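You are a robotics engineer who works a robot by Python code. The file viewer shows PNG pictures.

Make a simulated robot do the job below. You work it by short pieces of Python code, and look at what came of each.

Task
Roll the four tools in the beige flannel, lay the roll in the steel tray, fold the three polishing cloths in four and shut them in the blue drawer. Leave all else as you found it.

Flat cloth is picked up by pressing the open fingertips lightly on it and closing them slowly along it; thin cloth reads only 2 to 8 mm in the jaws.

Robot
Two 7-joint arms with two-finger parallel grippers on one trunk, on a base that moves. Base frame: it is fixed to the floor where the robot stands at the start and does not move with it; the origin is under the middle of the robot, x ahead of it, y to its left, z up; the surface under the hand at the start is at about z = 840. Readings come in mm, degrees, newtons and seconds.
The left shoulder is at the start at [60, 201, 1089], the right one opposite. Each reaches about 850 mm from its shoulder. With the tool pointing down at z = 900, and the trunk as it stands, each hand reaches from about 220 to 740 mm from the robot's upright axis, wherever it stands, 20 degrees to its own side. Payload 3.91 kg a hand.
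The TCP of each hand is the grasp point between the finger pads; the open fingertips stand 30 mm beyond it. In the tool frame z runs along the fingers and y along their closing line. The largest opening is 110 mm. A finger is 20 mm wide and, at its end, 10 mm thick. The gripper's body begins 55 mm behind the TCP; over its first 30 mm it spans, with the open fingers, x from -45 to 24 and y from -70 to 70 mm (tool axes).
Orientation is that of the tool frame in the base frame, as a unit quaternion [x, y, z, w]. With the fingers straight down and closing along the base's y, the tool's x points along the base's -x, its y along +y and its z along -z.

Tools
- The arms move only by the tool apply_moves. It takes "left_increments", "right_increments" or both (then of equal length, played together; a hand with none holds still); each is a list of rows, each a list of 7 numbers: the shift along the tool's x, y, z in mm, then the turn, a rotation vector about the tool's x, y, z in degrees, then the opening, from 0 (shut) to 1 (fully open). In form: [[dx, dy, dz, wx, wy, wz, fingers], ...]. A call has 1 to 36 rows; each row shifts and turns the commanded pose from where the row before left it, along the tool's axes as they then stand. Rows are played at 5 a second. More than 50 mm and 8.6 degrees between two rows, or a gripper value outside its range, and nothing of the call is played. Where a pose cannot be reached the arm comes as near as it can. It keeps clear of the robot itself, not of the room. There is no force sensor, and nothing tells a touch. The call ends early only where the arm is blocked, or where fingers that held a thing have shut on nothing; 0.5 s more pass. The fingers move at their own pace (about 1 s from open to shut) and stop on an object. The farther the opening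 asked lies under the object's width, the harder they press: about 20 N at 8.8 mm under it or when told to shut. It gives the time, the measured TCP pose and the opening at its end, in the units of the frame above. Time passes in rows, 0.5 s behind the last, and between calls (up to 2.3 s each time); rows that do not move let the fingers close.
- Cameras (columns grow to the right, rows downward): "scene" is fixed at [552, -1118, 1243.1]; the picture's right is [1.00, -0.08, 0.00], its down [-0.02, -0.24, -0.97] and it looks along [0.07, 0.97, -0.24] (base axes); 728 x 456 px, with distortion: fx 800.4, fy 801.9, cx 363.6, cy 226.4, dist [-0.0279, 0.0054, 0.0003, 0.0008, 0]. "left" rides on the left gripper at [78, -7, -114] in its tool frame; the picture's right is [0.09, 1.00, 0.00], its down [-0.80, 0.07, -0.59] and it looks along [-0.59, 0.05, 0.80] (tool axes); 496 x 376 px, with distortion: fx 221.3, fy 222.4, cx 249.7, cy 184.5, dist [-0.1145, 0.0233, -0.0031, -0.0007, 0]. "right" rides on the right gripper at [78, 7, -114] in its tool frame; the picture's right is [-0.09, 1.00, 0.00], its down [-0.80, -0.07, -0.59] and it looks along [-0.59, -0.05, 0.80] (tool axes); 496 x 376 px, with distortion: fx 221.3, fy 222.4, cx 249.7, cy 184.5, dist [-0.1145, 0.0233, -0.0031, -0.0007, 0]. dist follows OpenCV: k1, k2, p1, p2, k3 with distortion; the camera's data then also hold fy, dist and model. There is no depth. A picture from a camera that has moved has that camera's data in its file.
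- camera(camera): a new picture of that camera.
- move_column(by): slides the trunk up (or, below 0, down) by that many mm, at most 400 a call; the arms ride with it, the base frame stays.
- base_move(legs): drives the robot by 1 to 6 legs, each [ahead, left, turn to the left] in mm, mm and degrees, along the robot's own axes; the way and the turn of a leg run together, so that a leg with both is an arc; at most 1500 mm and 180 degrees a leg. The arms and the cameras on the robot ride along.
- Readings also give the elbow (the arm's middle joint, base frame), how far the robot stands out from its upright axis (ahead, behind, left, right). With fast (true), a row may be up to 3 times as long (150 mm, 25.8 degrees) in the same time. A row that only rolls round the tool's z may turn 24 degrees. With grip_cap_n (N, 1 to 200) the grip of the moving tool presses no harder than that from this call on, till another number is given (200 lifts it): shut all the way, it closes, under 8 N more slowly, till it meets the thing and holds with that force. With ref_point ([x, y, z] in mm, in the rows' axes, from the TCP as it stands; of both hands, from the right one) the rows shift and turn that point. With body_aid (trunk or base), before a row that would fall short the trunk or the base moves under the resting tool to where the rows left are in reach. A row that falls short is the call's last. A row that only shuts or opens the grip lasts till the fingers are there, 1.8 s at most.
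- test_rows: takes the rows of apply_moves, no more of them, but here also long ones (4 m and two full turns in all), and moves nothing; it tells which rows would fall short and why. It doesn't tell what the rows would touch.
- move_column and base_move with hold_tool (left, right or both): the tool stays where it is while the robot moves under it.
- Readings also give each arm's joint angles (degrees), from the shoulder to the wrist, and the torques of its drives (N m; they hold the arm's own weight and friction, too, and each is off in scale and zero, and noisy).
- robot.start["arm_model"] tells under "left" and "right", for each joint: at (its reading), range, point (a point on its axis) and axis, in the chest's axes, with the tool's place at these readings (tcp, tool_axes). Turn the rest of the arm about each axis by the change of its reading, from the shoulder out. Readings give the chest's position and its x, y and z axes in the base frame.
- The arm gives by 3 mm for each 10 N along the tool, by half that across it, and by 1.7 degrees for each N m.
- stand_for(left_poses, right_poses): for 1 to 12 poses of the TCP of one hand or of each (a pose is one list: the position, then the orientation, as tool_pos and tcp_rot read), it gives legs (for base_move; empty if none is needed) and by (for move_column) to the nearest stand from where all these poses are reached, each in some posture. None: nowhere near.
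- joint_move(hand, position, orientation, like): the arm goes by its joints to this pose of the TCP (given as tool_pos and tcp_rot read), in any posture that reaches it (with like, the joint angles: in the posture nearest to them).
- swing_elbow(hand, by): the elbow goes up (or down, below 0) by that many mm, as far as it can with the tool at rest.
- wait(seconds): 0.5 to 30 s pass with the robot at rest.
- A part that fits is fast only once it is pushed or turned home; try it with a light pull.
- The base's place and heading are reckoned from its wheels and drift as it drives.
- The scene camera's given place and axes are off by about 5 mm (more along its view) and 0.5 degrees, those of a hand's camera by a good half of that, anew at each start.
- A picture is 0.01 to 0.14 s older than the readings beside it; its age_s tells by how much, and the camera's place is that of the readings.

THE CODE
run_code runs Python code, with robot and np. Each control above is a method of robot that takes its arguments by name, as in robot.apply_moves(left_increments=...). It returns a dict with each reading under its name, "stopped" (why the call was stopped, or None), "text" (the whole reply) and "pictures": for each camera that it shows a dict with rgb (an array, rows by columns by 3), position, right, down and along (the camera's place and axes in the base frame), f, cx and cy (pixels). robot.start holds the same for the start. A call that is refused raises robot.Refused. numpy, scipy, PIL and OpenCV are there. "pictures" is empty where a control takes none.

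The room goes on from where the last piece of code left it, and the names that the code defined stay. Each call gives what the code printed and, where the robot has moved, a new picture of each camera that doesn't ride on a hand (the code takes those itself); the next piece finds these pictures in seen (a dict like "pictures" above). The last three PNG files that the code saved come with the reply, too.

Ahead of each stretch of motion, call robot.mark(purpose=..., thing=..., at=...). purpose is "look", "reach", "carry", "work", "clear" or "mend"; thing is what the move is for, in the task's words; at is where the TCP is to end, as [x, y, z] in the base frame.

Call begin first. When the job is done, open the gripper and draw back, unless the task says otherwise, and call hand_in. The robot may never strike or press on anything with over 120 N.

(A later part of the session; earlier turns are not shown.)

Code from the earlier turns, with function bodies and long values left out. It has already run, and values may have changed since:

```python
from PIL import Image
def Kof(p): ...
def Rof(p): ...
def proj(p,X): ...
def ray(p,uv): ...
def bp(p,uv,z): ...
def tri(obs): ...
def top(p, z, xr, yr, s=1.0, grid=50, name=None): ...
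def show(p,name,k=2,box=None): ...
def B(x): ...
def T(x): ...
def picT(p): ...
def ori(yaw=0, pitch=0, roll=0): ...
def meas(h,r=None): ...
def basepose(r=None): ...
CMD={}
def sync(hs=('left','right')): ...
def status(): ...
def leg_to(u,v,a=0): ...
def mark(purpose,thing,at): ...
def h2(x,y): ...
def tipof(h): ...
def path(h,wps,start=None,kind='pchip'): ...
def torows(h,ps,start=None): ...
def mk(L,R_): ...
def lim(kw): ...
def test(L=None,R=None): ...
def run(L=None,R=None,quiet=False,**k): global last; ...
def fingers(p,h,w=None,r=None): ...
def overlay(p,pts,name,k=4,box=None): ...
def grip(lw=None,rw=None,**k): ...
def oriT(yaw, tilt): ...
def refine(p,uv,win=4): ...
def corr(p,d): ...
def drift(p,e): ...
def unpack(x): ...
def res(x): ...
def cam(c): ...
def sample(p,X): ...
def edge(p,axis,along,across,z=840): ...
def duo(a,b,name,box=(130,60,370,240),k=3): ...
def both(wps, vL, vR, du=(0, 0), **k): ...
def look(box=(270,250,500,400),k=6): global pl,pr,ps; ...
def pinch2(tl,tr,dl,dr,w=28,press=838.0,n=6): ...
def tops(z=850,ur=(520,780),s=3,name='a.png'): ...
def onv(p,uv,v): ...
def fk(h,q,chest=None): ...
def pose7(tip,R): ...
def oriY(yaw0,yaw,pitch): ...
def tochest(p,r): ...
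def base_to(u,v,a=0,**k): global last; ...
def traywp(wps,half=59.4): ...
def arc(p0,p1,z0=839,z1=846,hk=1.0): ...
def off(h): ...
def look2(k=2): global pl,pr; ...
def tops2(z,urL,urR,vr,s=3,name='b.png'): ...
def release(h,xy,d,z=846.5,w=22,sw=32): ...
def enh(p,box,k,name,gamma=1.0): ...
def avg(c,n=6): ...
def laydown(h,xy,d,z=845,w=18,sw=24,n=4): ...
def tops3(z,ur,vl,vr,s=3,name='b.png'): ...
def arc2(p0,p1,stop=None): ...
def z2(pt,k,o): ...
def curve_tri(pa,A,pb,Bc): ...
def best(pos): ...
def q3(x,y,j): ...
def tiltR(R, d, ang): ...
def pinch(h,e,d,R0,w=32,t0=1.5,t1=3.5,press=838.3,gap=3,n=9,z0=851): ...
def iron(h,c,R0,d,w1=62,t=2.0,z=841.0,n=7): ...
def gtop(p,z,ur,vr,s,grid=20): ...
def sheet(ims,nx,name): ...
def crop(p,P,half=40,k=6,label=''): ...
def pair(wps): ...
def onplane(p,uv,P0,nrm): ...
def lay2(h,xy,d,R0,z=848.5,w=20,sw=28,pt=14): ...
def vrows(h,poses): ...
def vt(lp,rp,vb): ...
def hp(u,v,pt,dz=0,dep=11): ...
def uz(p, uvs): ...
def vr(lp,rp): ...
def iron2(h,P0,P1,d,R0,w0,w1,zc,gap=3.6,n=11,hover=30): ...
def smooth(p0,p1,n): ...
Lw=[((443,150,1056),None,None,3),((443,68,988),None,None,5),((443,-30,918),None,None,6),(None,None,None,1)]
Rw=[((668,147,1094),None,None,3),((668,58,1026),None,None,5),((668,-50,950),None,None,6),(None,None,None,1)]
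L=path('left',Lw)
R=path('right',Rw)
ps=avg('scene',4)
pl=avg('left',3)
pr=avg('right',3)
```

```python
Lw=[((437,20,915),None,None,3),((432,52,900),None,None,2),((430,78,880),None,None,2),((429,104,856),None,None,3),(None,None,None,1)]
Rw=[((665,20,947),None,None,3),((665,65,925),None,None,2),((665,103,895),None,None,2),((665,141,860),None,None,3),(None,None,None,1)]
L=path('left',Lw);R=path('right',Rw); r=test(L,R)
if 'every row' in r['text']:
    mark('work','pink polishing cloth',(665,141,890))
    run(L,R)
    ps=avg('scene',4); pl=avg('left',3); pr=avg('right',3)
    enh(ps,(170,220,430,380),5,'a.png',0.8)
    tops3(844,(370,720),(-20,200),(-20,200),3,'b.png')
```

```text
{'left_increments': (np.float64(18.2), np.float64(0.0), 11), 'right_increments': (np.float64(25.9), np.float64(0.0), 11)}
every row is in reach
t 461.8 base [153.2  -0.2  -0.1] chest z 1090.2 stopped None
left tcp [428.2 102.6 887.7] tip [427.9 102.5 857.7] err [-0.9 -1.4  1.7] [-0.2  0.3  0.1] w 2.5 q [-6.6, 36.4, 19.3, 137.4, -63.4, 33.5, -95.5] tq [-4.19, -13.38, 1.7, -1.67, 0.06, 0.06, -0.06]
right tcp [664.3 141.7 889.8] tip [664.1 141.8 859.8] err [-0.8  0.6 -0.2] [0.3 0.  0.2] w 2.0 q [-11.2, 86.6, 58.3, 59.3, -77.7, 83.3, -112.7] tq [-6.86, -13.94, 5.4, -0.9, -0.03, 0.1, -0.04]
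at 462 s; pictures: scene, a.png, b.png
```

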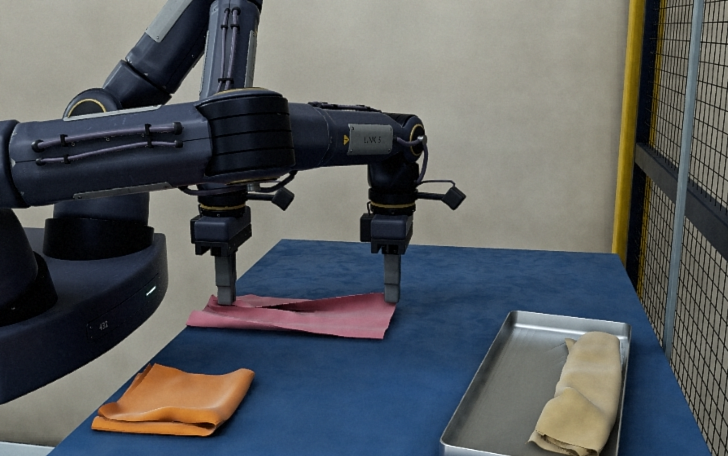

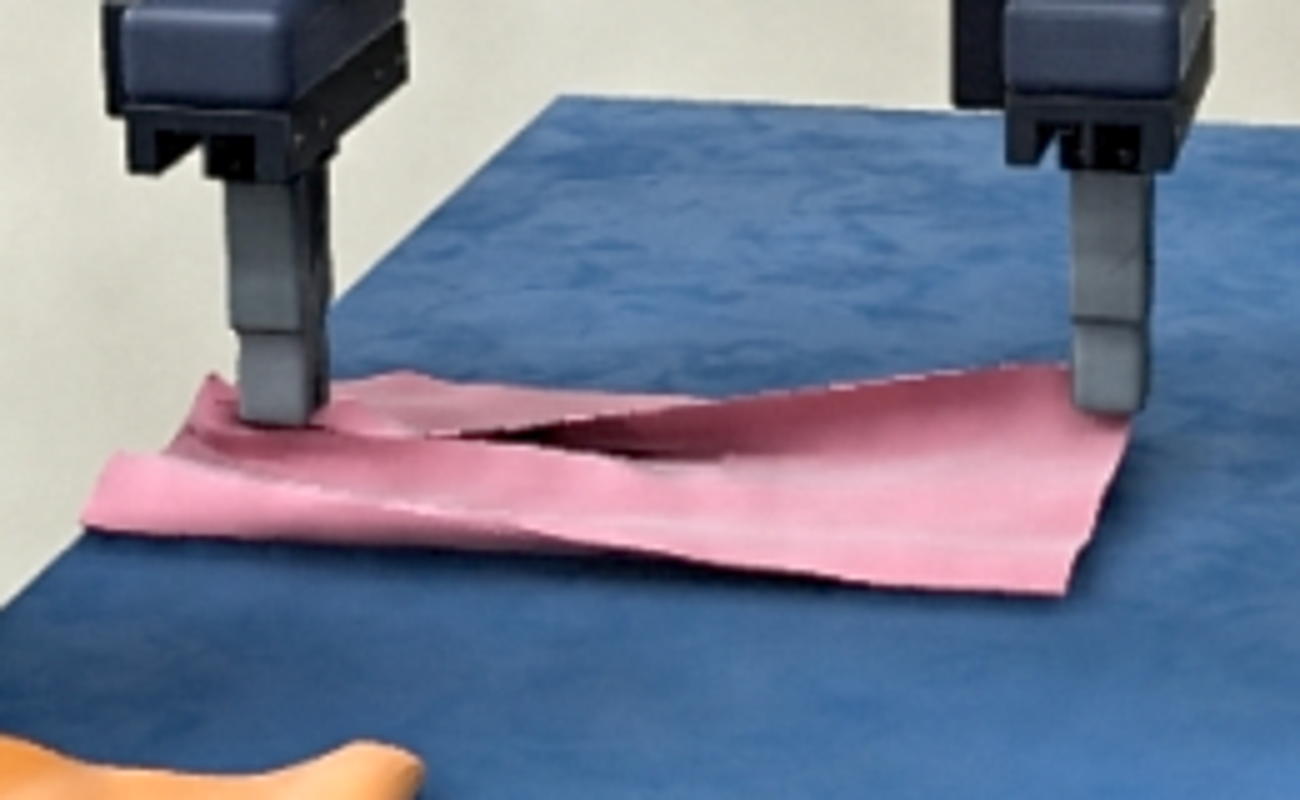

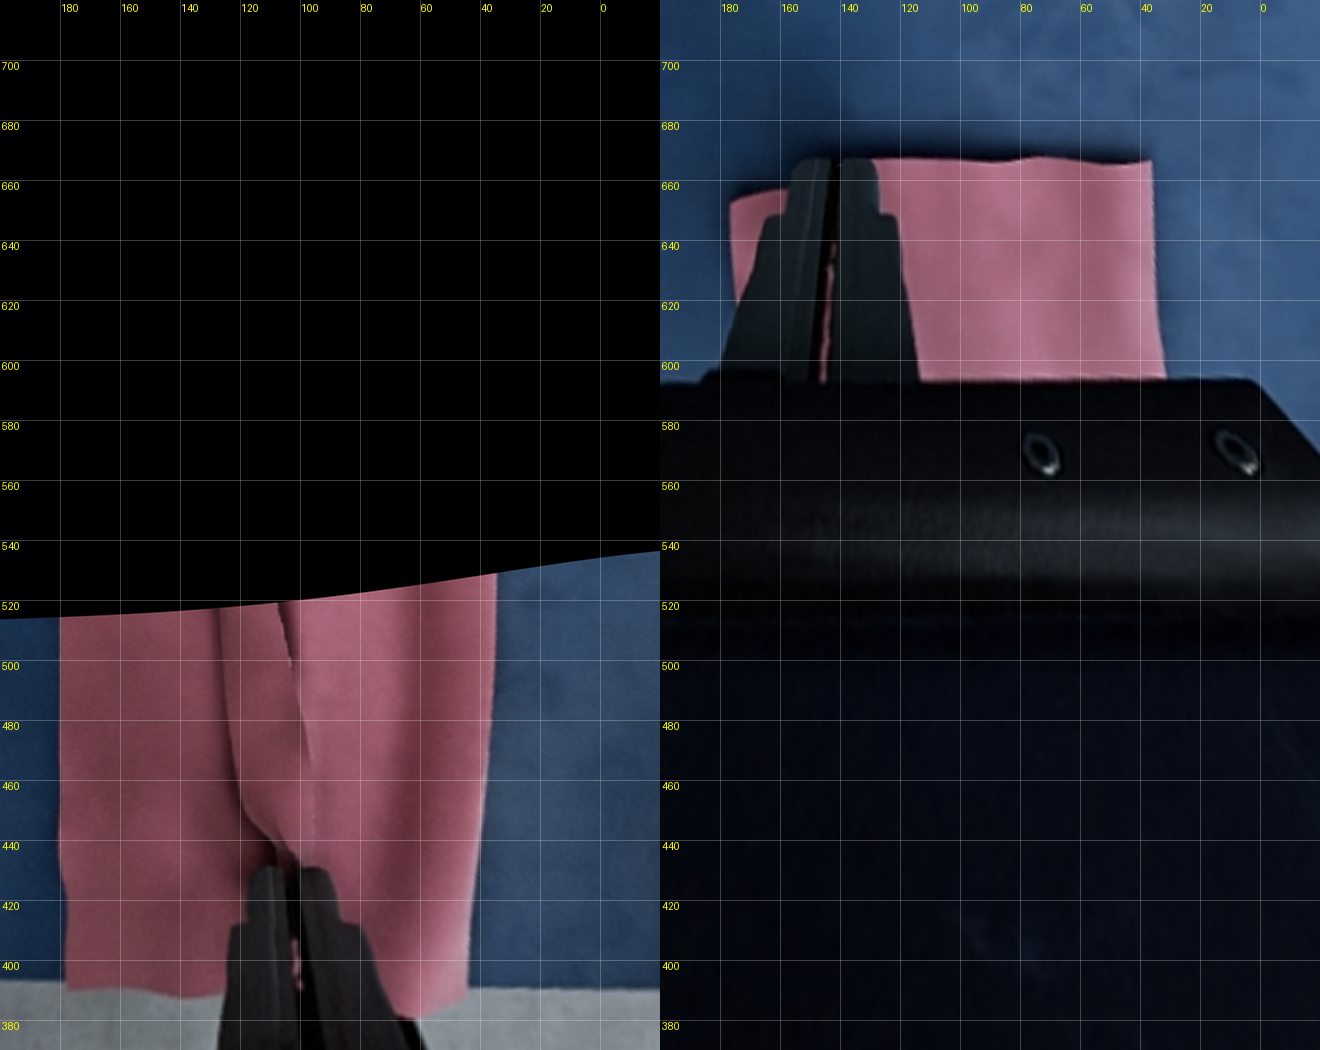

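```python
Lw=[((421,135,861),None,None,3),((417,162,854),None,None,3),(None,None,None,1)]
Rw=[((659,154,860),None,None,3),((656,165,854),None,None,3),(None,None,None,1)]
L=path('left',Lw);R=path('right',Rw); r=test(L,R)
if 'every row' in r['text']:
    mark('work','pink polishing cloth',(656,165,884))
    run(L,R)
    ps=avg('scene',4); pl=avg('left',3); pr=avg('right',3)
    enh(ps,(170,220,430,380),5,'a.png',0.8)
    tops3(844,(370,720),(0,220),(0,220),3,'b.png')
```

```text
{'left_increments': (np.float64(11.6), np.float64(0.0), 7), 'right_increments': (np.float64(5.4), np.float64(0.0), 7)}
every row is in reach
t 463.4 base [153.2  -0.2  -0.1] chest z 1090.2 stopped None
left tcp [416.1 161.5 885.9] tip [415.8 161.4 855.9] err [-1.  -0.4  1.9] [-0.3  0.3  0.1] w 2.5 q [3.1, 29.8, 15.5, 143.1, -67.5, 29.6, -103.7] tq [-4.04, -11.74, 1.2, -1.19, -0.06, 0.02, -0.02]
right tcp [654.8 165.9 884.2] tip [654.7 166.  854.2] err [-1.3  0.8  0.2] [0.3 0.  0.2] w 2.0 q [-14.7, 88.4, 57.7, 56.6, -77.4, 82.8, -111.7] tq [-6.31, -14.46, 5.15, -0.82, -0.07, 0.02, -0.02]
at 463 s; pictures: scene, a.png, b.png
```

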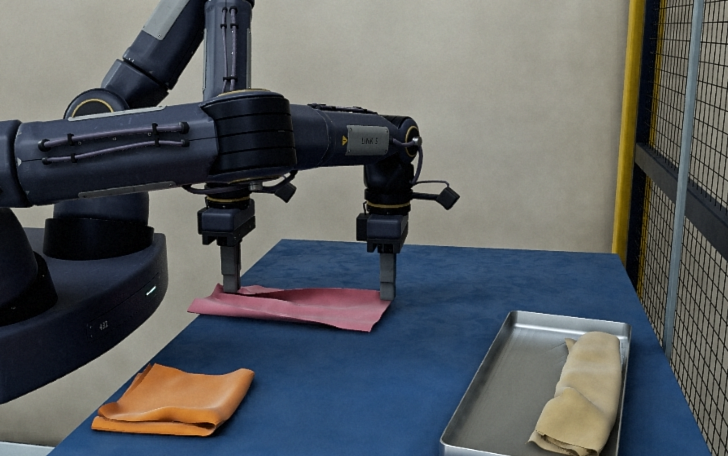

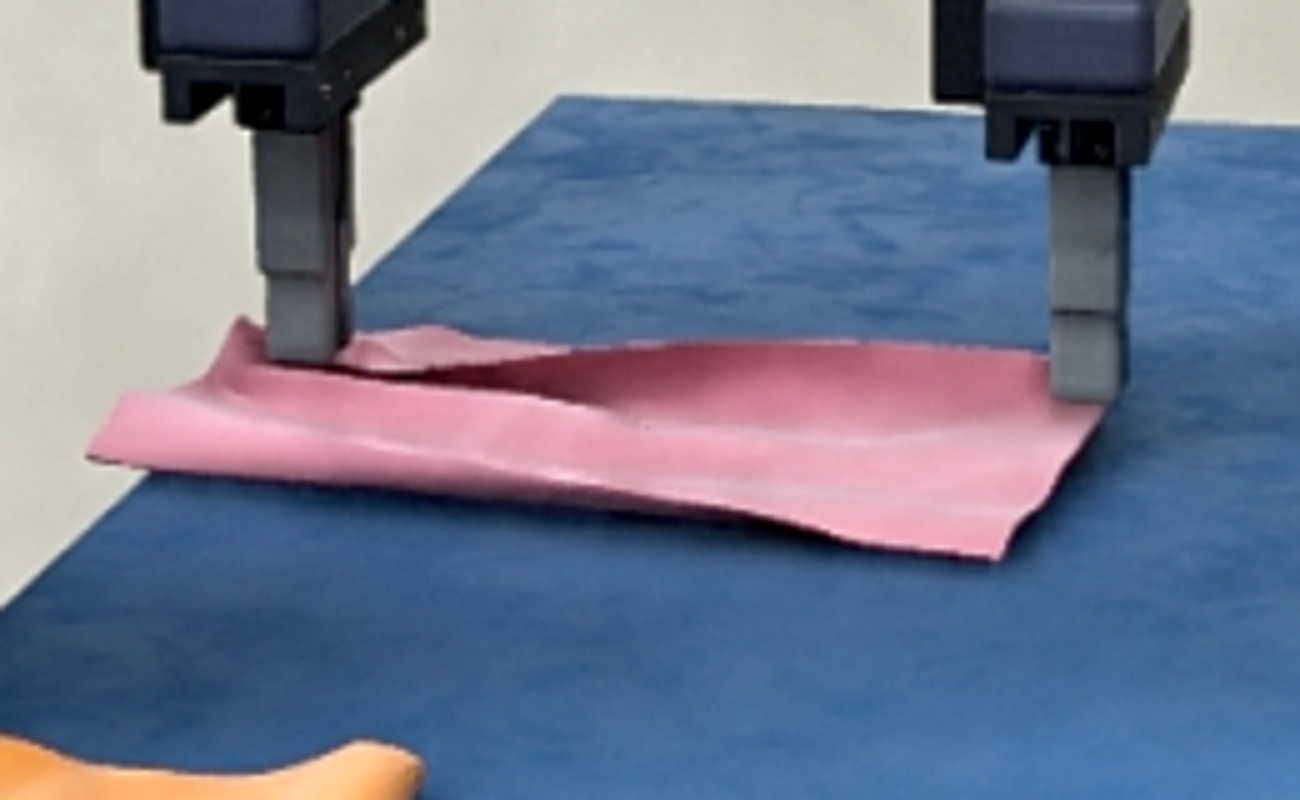

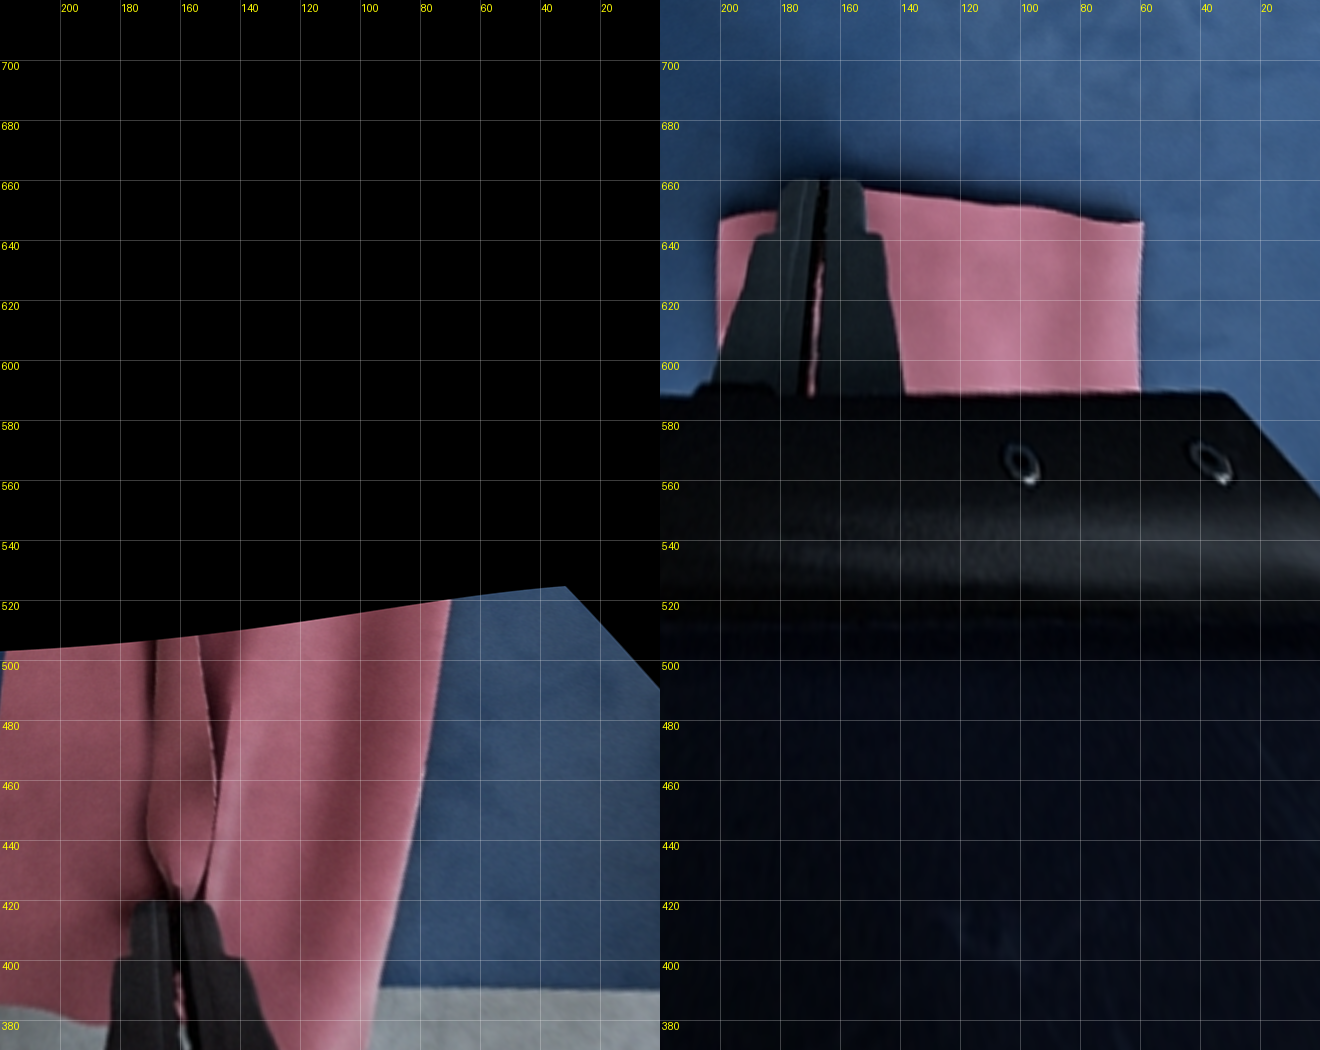

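```python
Lw=[((417,164,850),None,None,2),(None,None,None,2),(None,None,30,3),((415,168,900),None,46,4),(None,None,None,1)]
Rw=[((654,172,847),None,None,2),((654,173,840.8),None,None,2),(None,None,None,8)]
L=path('left',Lw);R=path('right',Rw); r=test(L,R)
if 'every row' in r['text']:
    mark('mend','pink polishing cloth',(415,168,930))
    run(L,R)
    ps=avg('scene',4); pl=avg('left',3); pr=avg('right',3)
    enh(ps,(170,220,430,380),5,'a.png',0.8)
    tops3(844,(340,690),(30,260),(30,260),3,'b.png')
    enh(pl,(140,60,380,260),5,'c.png',0.9)
```

```text
{'left_increments': (np.float64(17.3), np.float64(0.0), 12), 'right_increments': (np.float64(6.0), np.float64(0.0), 12)}
every row is in reach
t 471.1 base [153.2  -0.2  -0.1] chest z 1090.2 stopped None
left tcp [414.6 167.6 931.6] tip [414.4 167.4 901.6] err [-0.5 -0.3  1.6] [-0.5  0.2  0.2] w 45.5 q [9.1, 18.0, 24.8, 142.6, -48.0, 36.8, -121.9] tq [-2.35, -10.77, 1.22, -3.09, 0.05, 0.06, -0.11]
right tcp [652.6 174.1 872. ] tip [652.5 174.1 842. ] err [-1.5  1.   1.2] [0.2 0.  0.2] w 2.0 q [-15.7, 90.0, 57.0, 55.0, -77.5, 81.8, -111.7] tq [-6.37, -13.22, 4.69, -0.78, 0.01, -0.02, -0.01]
at 471 s; pictures: scene, a.png, b.png, c.png
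```

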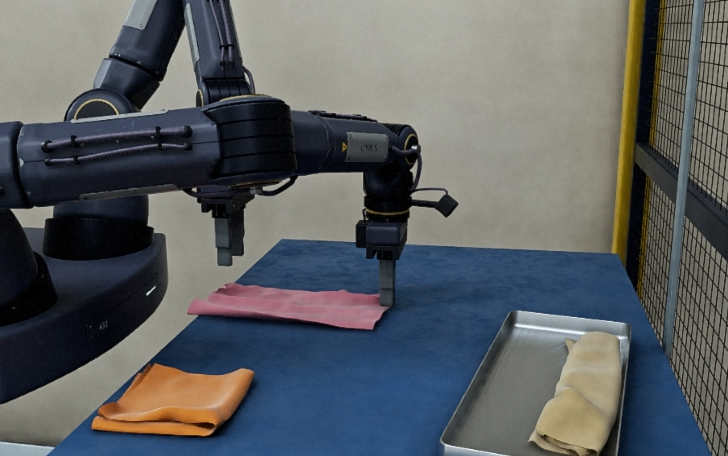

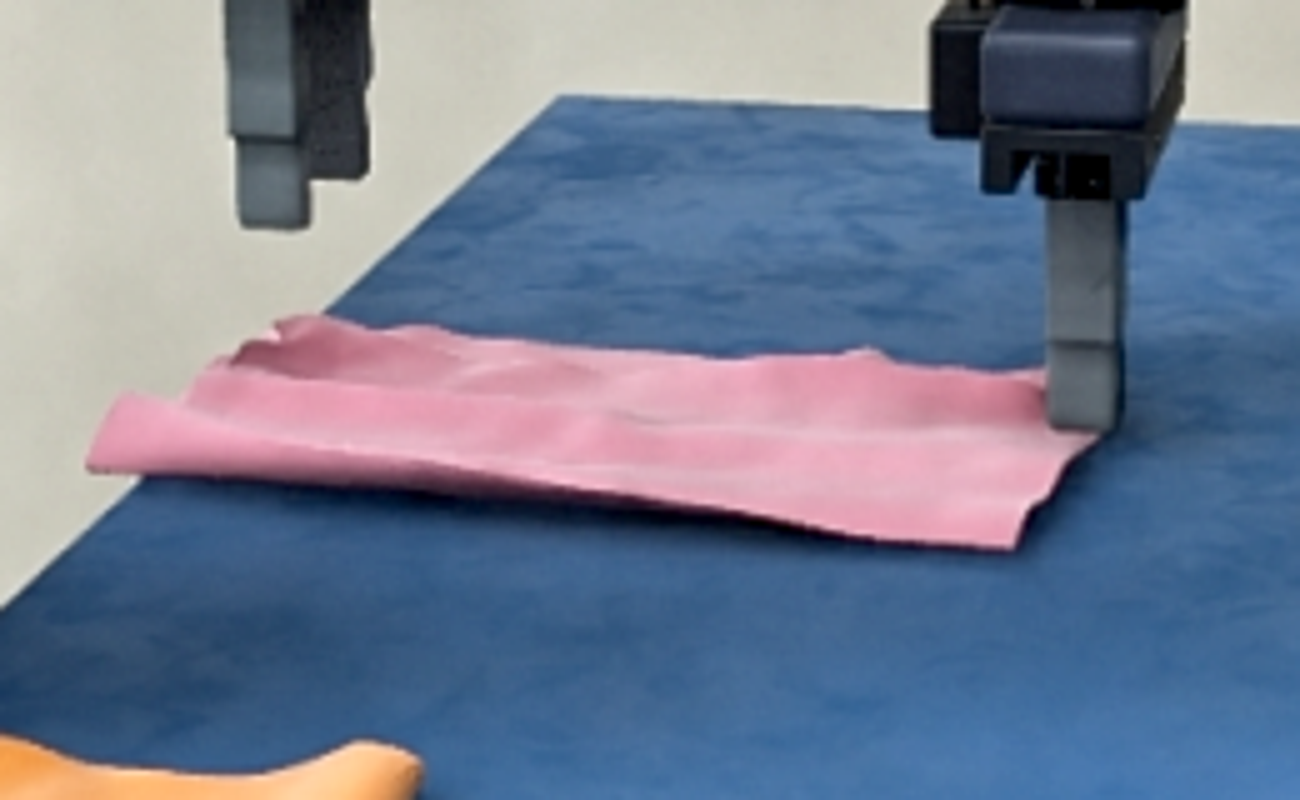

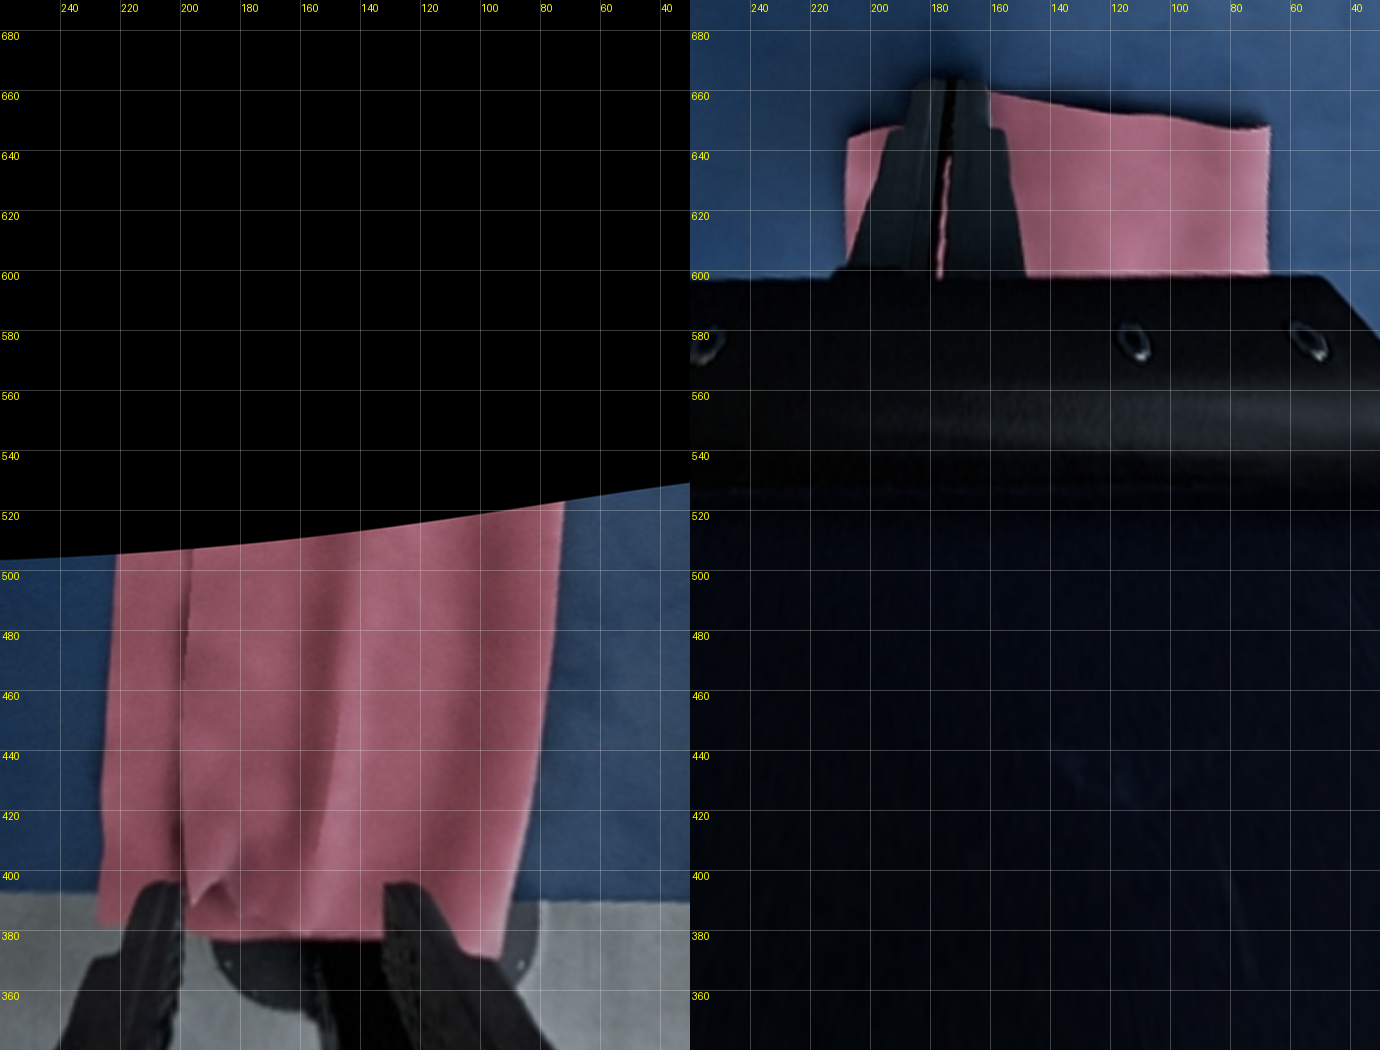

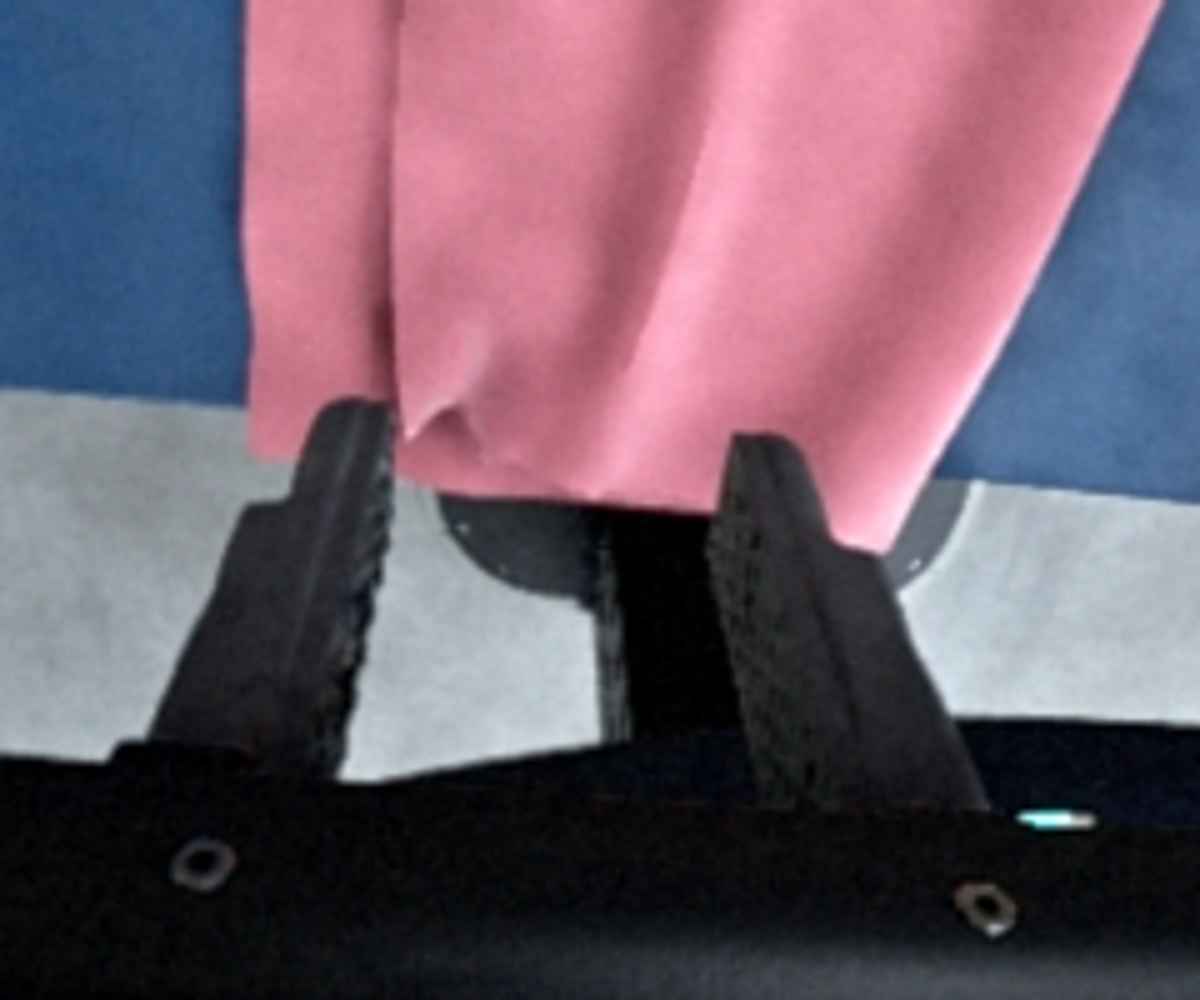

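```python
Rl0=ori(-180); d=np.array([0.,1.])
print(off('left'),off('right'))
L,e=iron('left',(424,98),Rl0,d,w1=104,t=1.6,z=838.6,n=10)
# first go over from the present place
L0=path('left',[((424,125,892),tiltR(Rl0,d,1.6),20,2)])
sv=CMD['left']; CMD['left']=list(L0[-1]); L,e=iron('left',(424,98),Rl0,d,w1=104,t=1.6,z=838.6,n=10); CMD['left']=sv
L=L0+L
L+=path('left',[((e[0]+4,e[1]+4,875),Rl0,104,2),((e[0]+10,e[1]+10,905),Rl0,90,2)],start=L[-1])
r=test(L,None)
if 'every row' in r['text']:
    mark('work','pink polishing cloth',(e[0],e[1],870))
    run(L,None)
    ps=avg('scene',4); pl=avg('left',3); pr=avg('right',3)
    enh(ps,(170,220,430,380),5,'a.png',0.8)
    tops3(843,(340,690),(30,260),(30,260),3,'b.png')
```

```text
[0.5 0.3] [ 1.5 -1. ]
{'left_increments': (np.float64(29.5), np.float64(0.8), 25)}
every row is in reach
t 476.8 base [153.2  -0.2  -0.1] chest z 1090.2 stopped None
left tcp [443. 115. 937.] tip [442.9 114.9 907. ] err [-0.4 -0.1  2. ] [-0.2  0.3  0.1] w 90.0 q [-0.3, 26.1, 26.6, 134.7, -47.3, 41.8, -113.0] tq [-3.87, -11.79, 1.48, -3.44, -0.08, -0.06, -0.04]
right tcp [652.5 174.1 872. ] tip [652.4 174.2 842. ] err [-1.6  1.1  1.2] [0.3 0.  0.2] w 1.8 q [-15.7, 90.0, 57.0, 55.1, -77.5, 81.8, -111.7] tq [-6.12, -13.12, 4.65, -0.86, -0.11, 0.06, -0.01]
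at 477 s; pictures: scene, a.png, b.png
```

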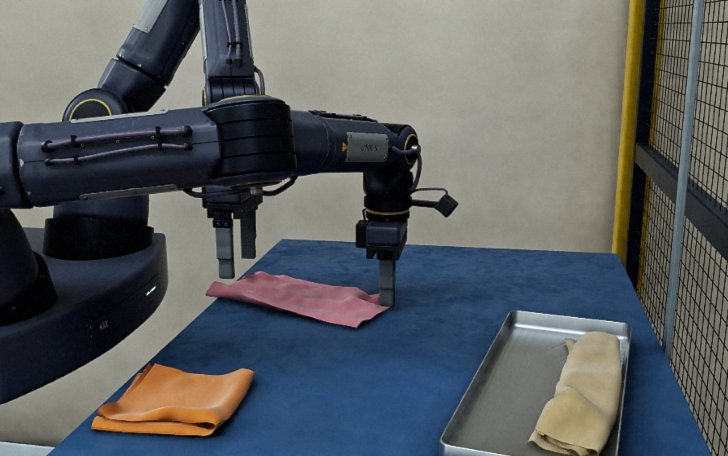

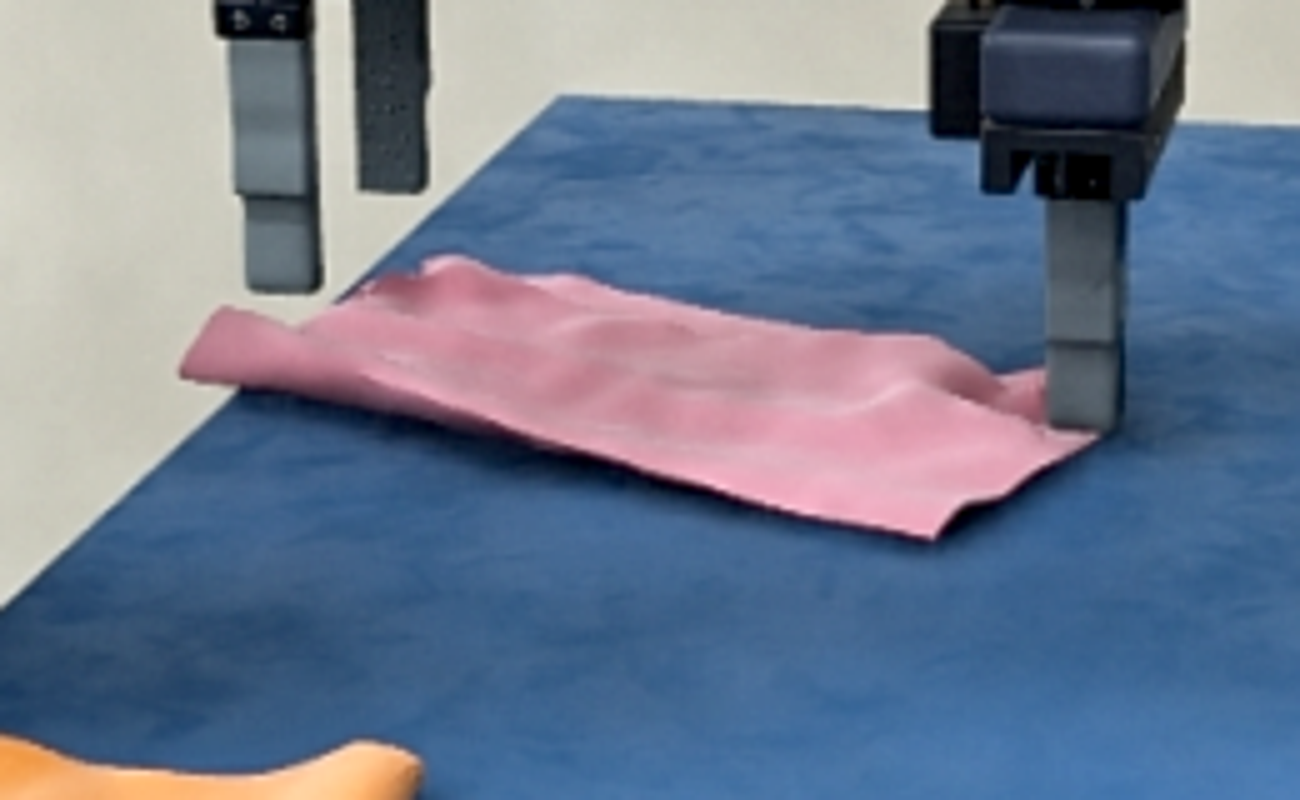

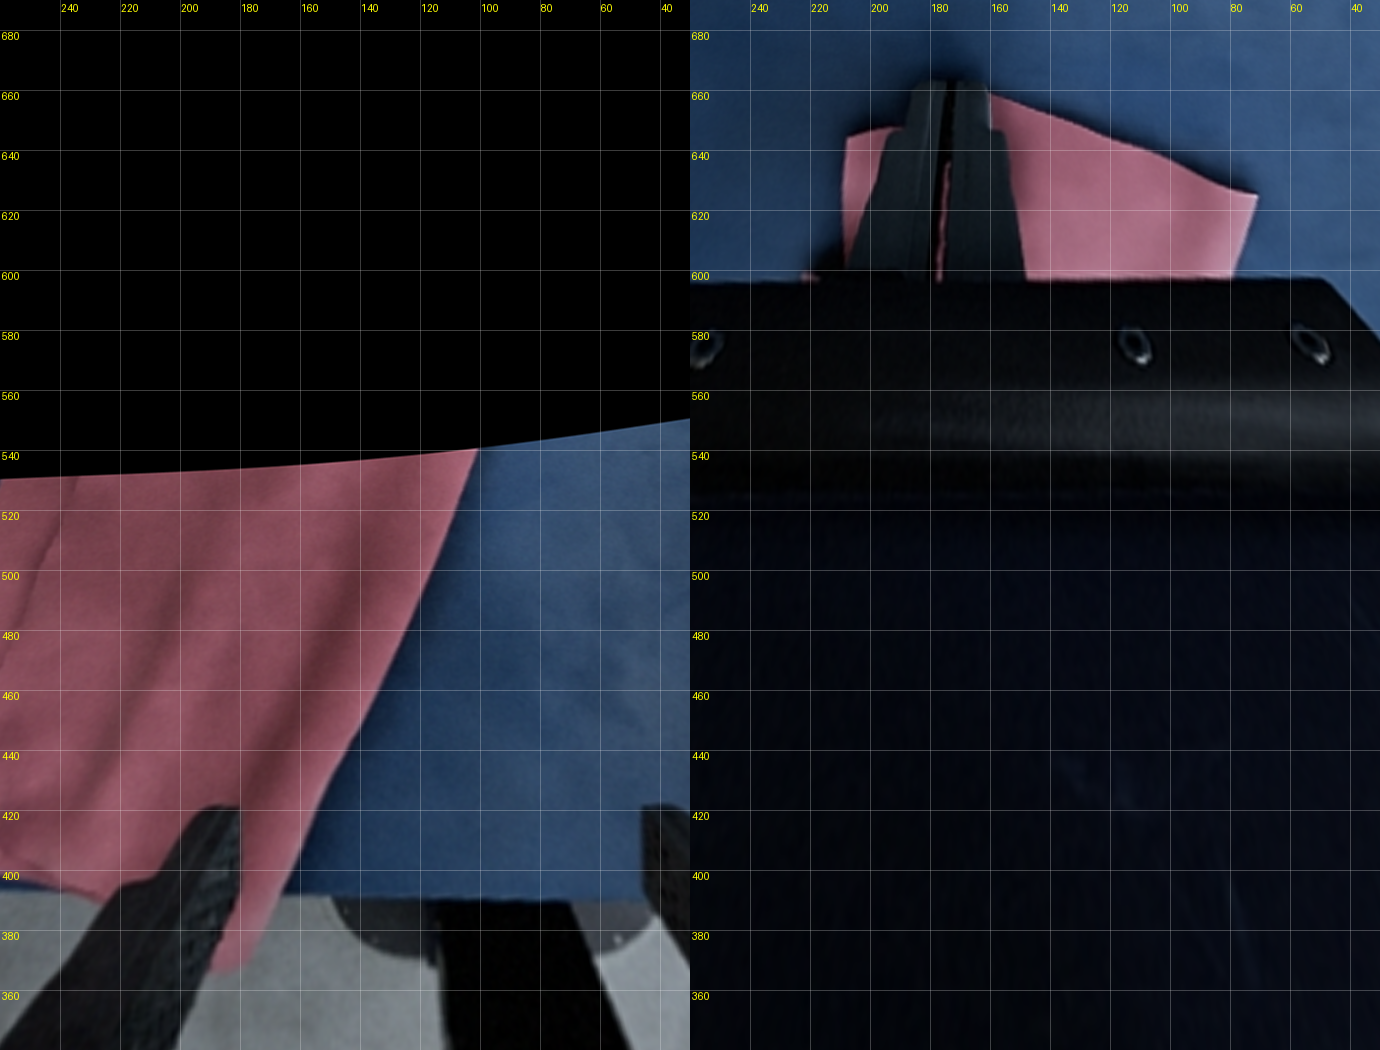

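```python
a=top(pl,843,(340,690),(40,360),2.4,grid=20); b=top(ps,843,(340,690),(40,360),2.4,grid=20)
I=Image.new('RGB',(a.size[0]*2,a.size[1]));I.paste(a,(0,0));I.paste(b,(a.size[0],0));I.save('b.png')
show(pl,'c.png',2.5)
```

```text
at 477 s; pictures: b.png, c.png
```

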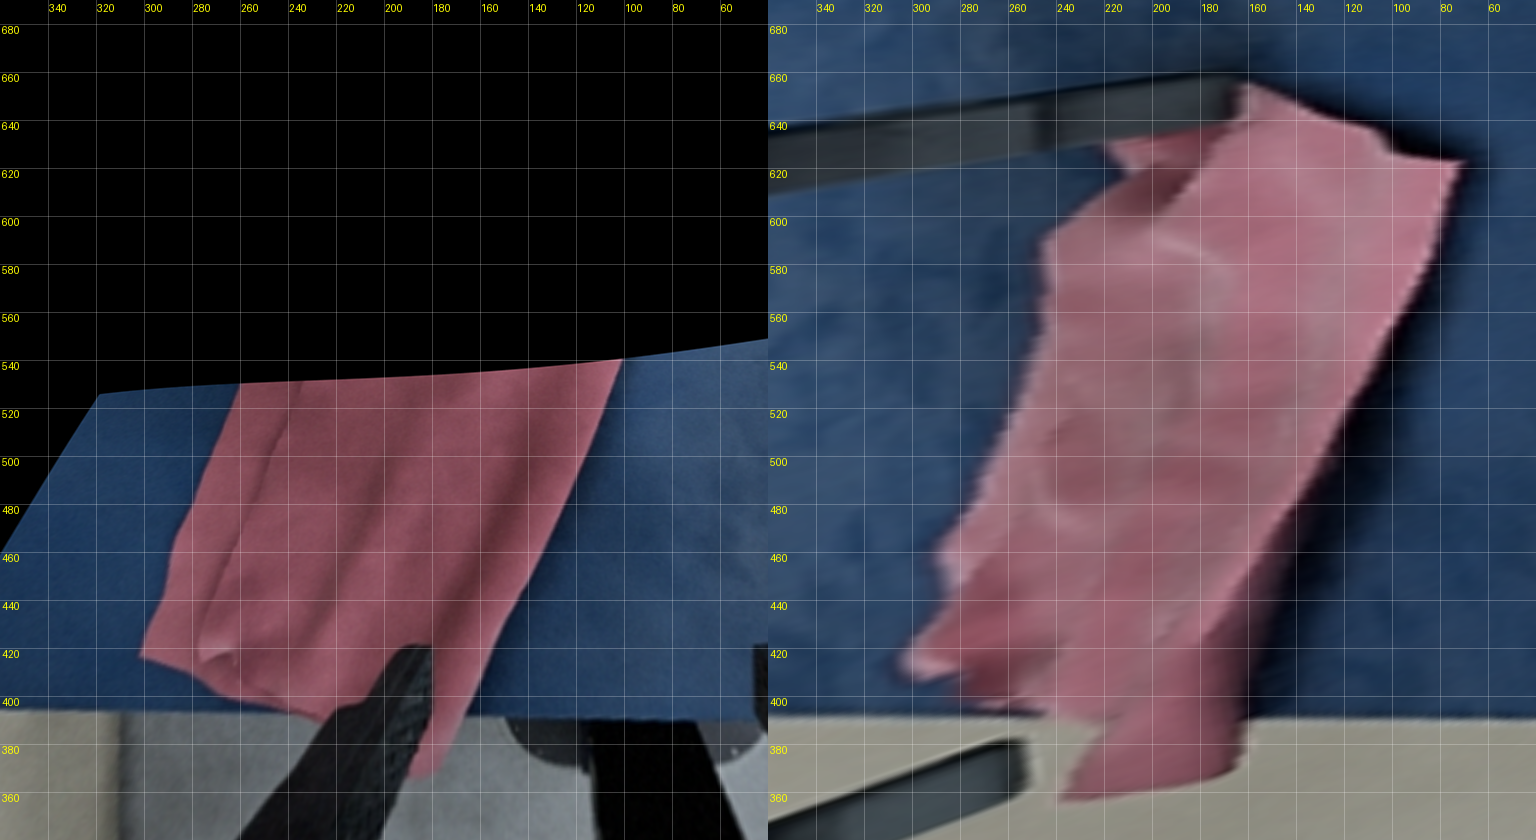

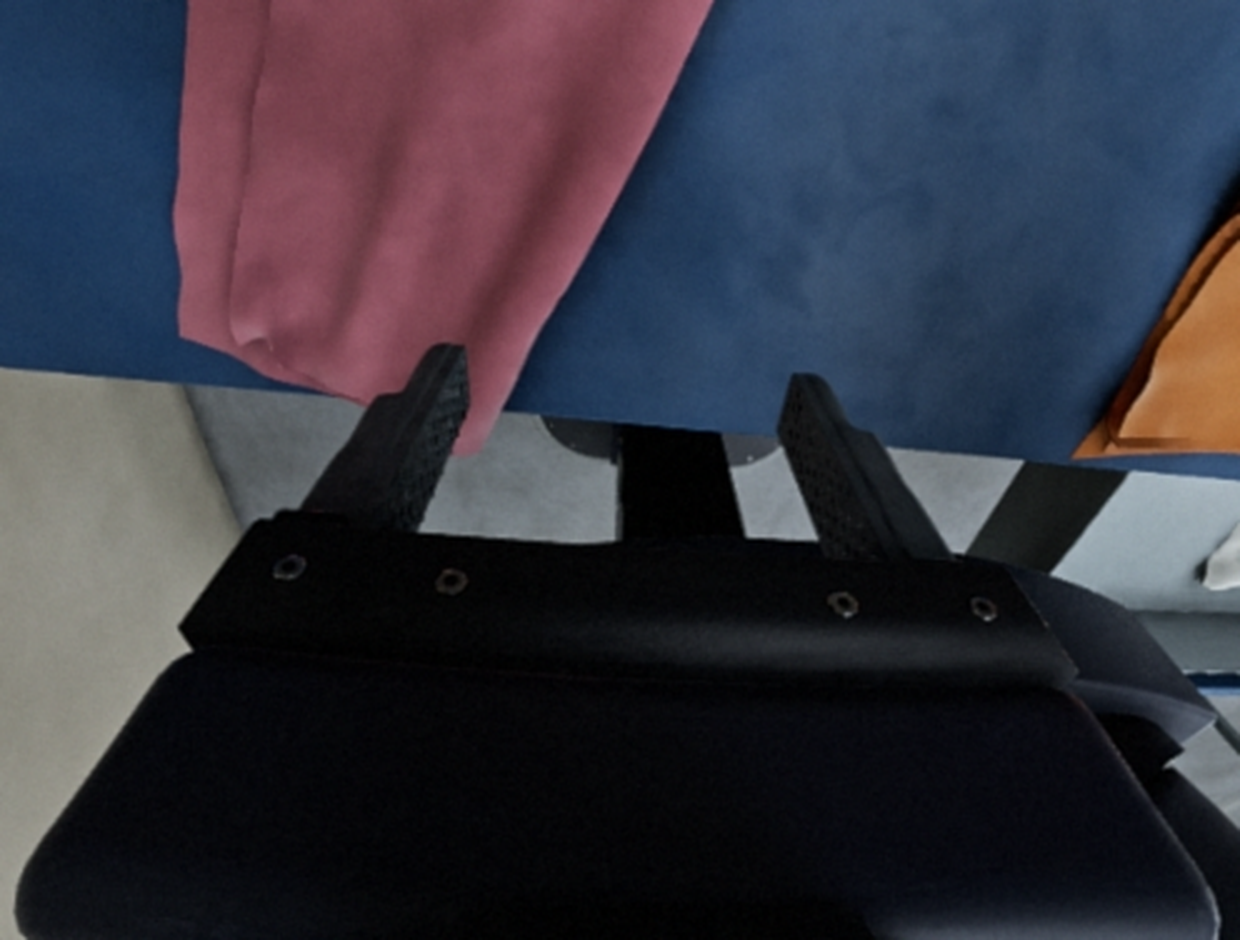

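```python
o=off('left'); print(o)
pin=np.array([652.,174.]); r0=np.array([424.,163.])-pin; t=1.6; zc=838.4
def st(f,w,z):
    a=np.radians(16*f); Rz=np.array([[np.cos(a),-np.sin(a)],[np.sin(a),np.cos(a)]])
    d=Rz@np.array([np.sin(np.radians(22)),np.cos(np.radians(22))]); P=pin+Rz@r0+o
    c=P+d*(w/2+5); return ((*c,z+(w/2+5)*np.sin(np.radians(t))),tiltR(ori(-202+16*f),d,t),w)
L=path('left',[(*st(0,20,885),4),(*st(0,3,866),2),(*st(0,3,zc),3),(None,None,None,1)])
n=11
L+=path('left',[(*st(f,3+101*f,zc),1) for f in np.arange(1,n+1)/n]+[(None,None,None,1)],start=L[-1],kind='lin')
e=st(1,104,zc)[0]
L+=path('left',[((e[0]+3,e[1]+2,872),ori(-186),104,2),((e[0]+14,e[1]+8,915),ori(-178),95,2)],start=L[-1])
print(np.round(st(0,3,zc)[0],1),np.round(e,1))
r=test(L,None)
if 'every row' in r['text']:
    mark('mend','pink polishing cloth',(e[0],e[1],870))
    run(L,None)
    ps=avg('scene',4); pl=avg('left',3); pr=avg('right',3)
    enh(ps,(170,220,430,380),5,'a.png',0.8)
    tops3(843,(340,690),(30,280),(30,280),3,'b.png')
```

```text
[0.4 0.1]
[426.8 169.1 838.6] [442.2 157.3 840. ]
{'left_increments': (np.float64(26.0), np.float64(5.5), 26)}
every row is in reach
t 482.5 base [153.2  -0.2  -0.1] chest z 1090.2 stopped None
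left tcp [456.3 165.4 946.3] tip [456.2 165.1 916.3] err [0.  0.  1.3] [-0.5  0.2 -0.1] w 95.0 q [11.7, 19.8, 27.6, 134.4, -43.9, 42.5, -126.4] tq [-3.73, -11.41, 1.4, -3.6, -0.09, -0.1, -0.04]
right tcp [652.6 174.2 872. ] tip [652.4 174.3 842. ] err [-1.5  1.1  1.2] [0.3 0.  0.2] w 2.0 q [-15.7, 90.0, 57.0, 55.1, -77.5, 81.8, -111.7] tq [-6.27, -13.28, 4.55, -0.68, -0.1, 0.04, -0.02]
at 483 s; pictures: scene, a.png, b.png
```

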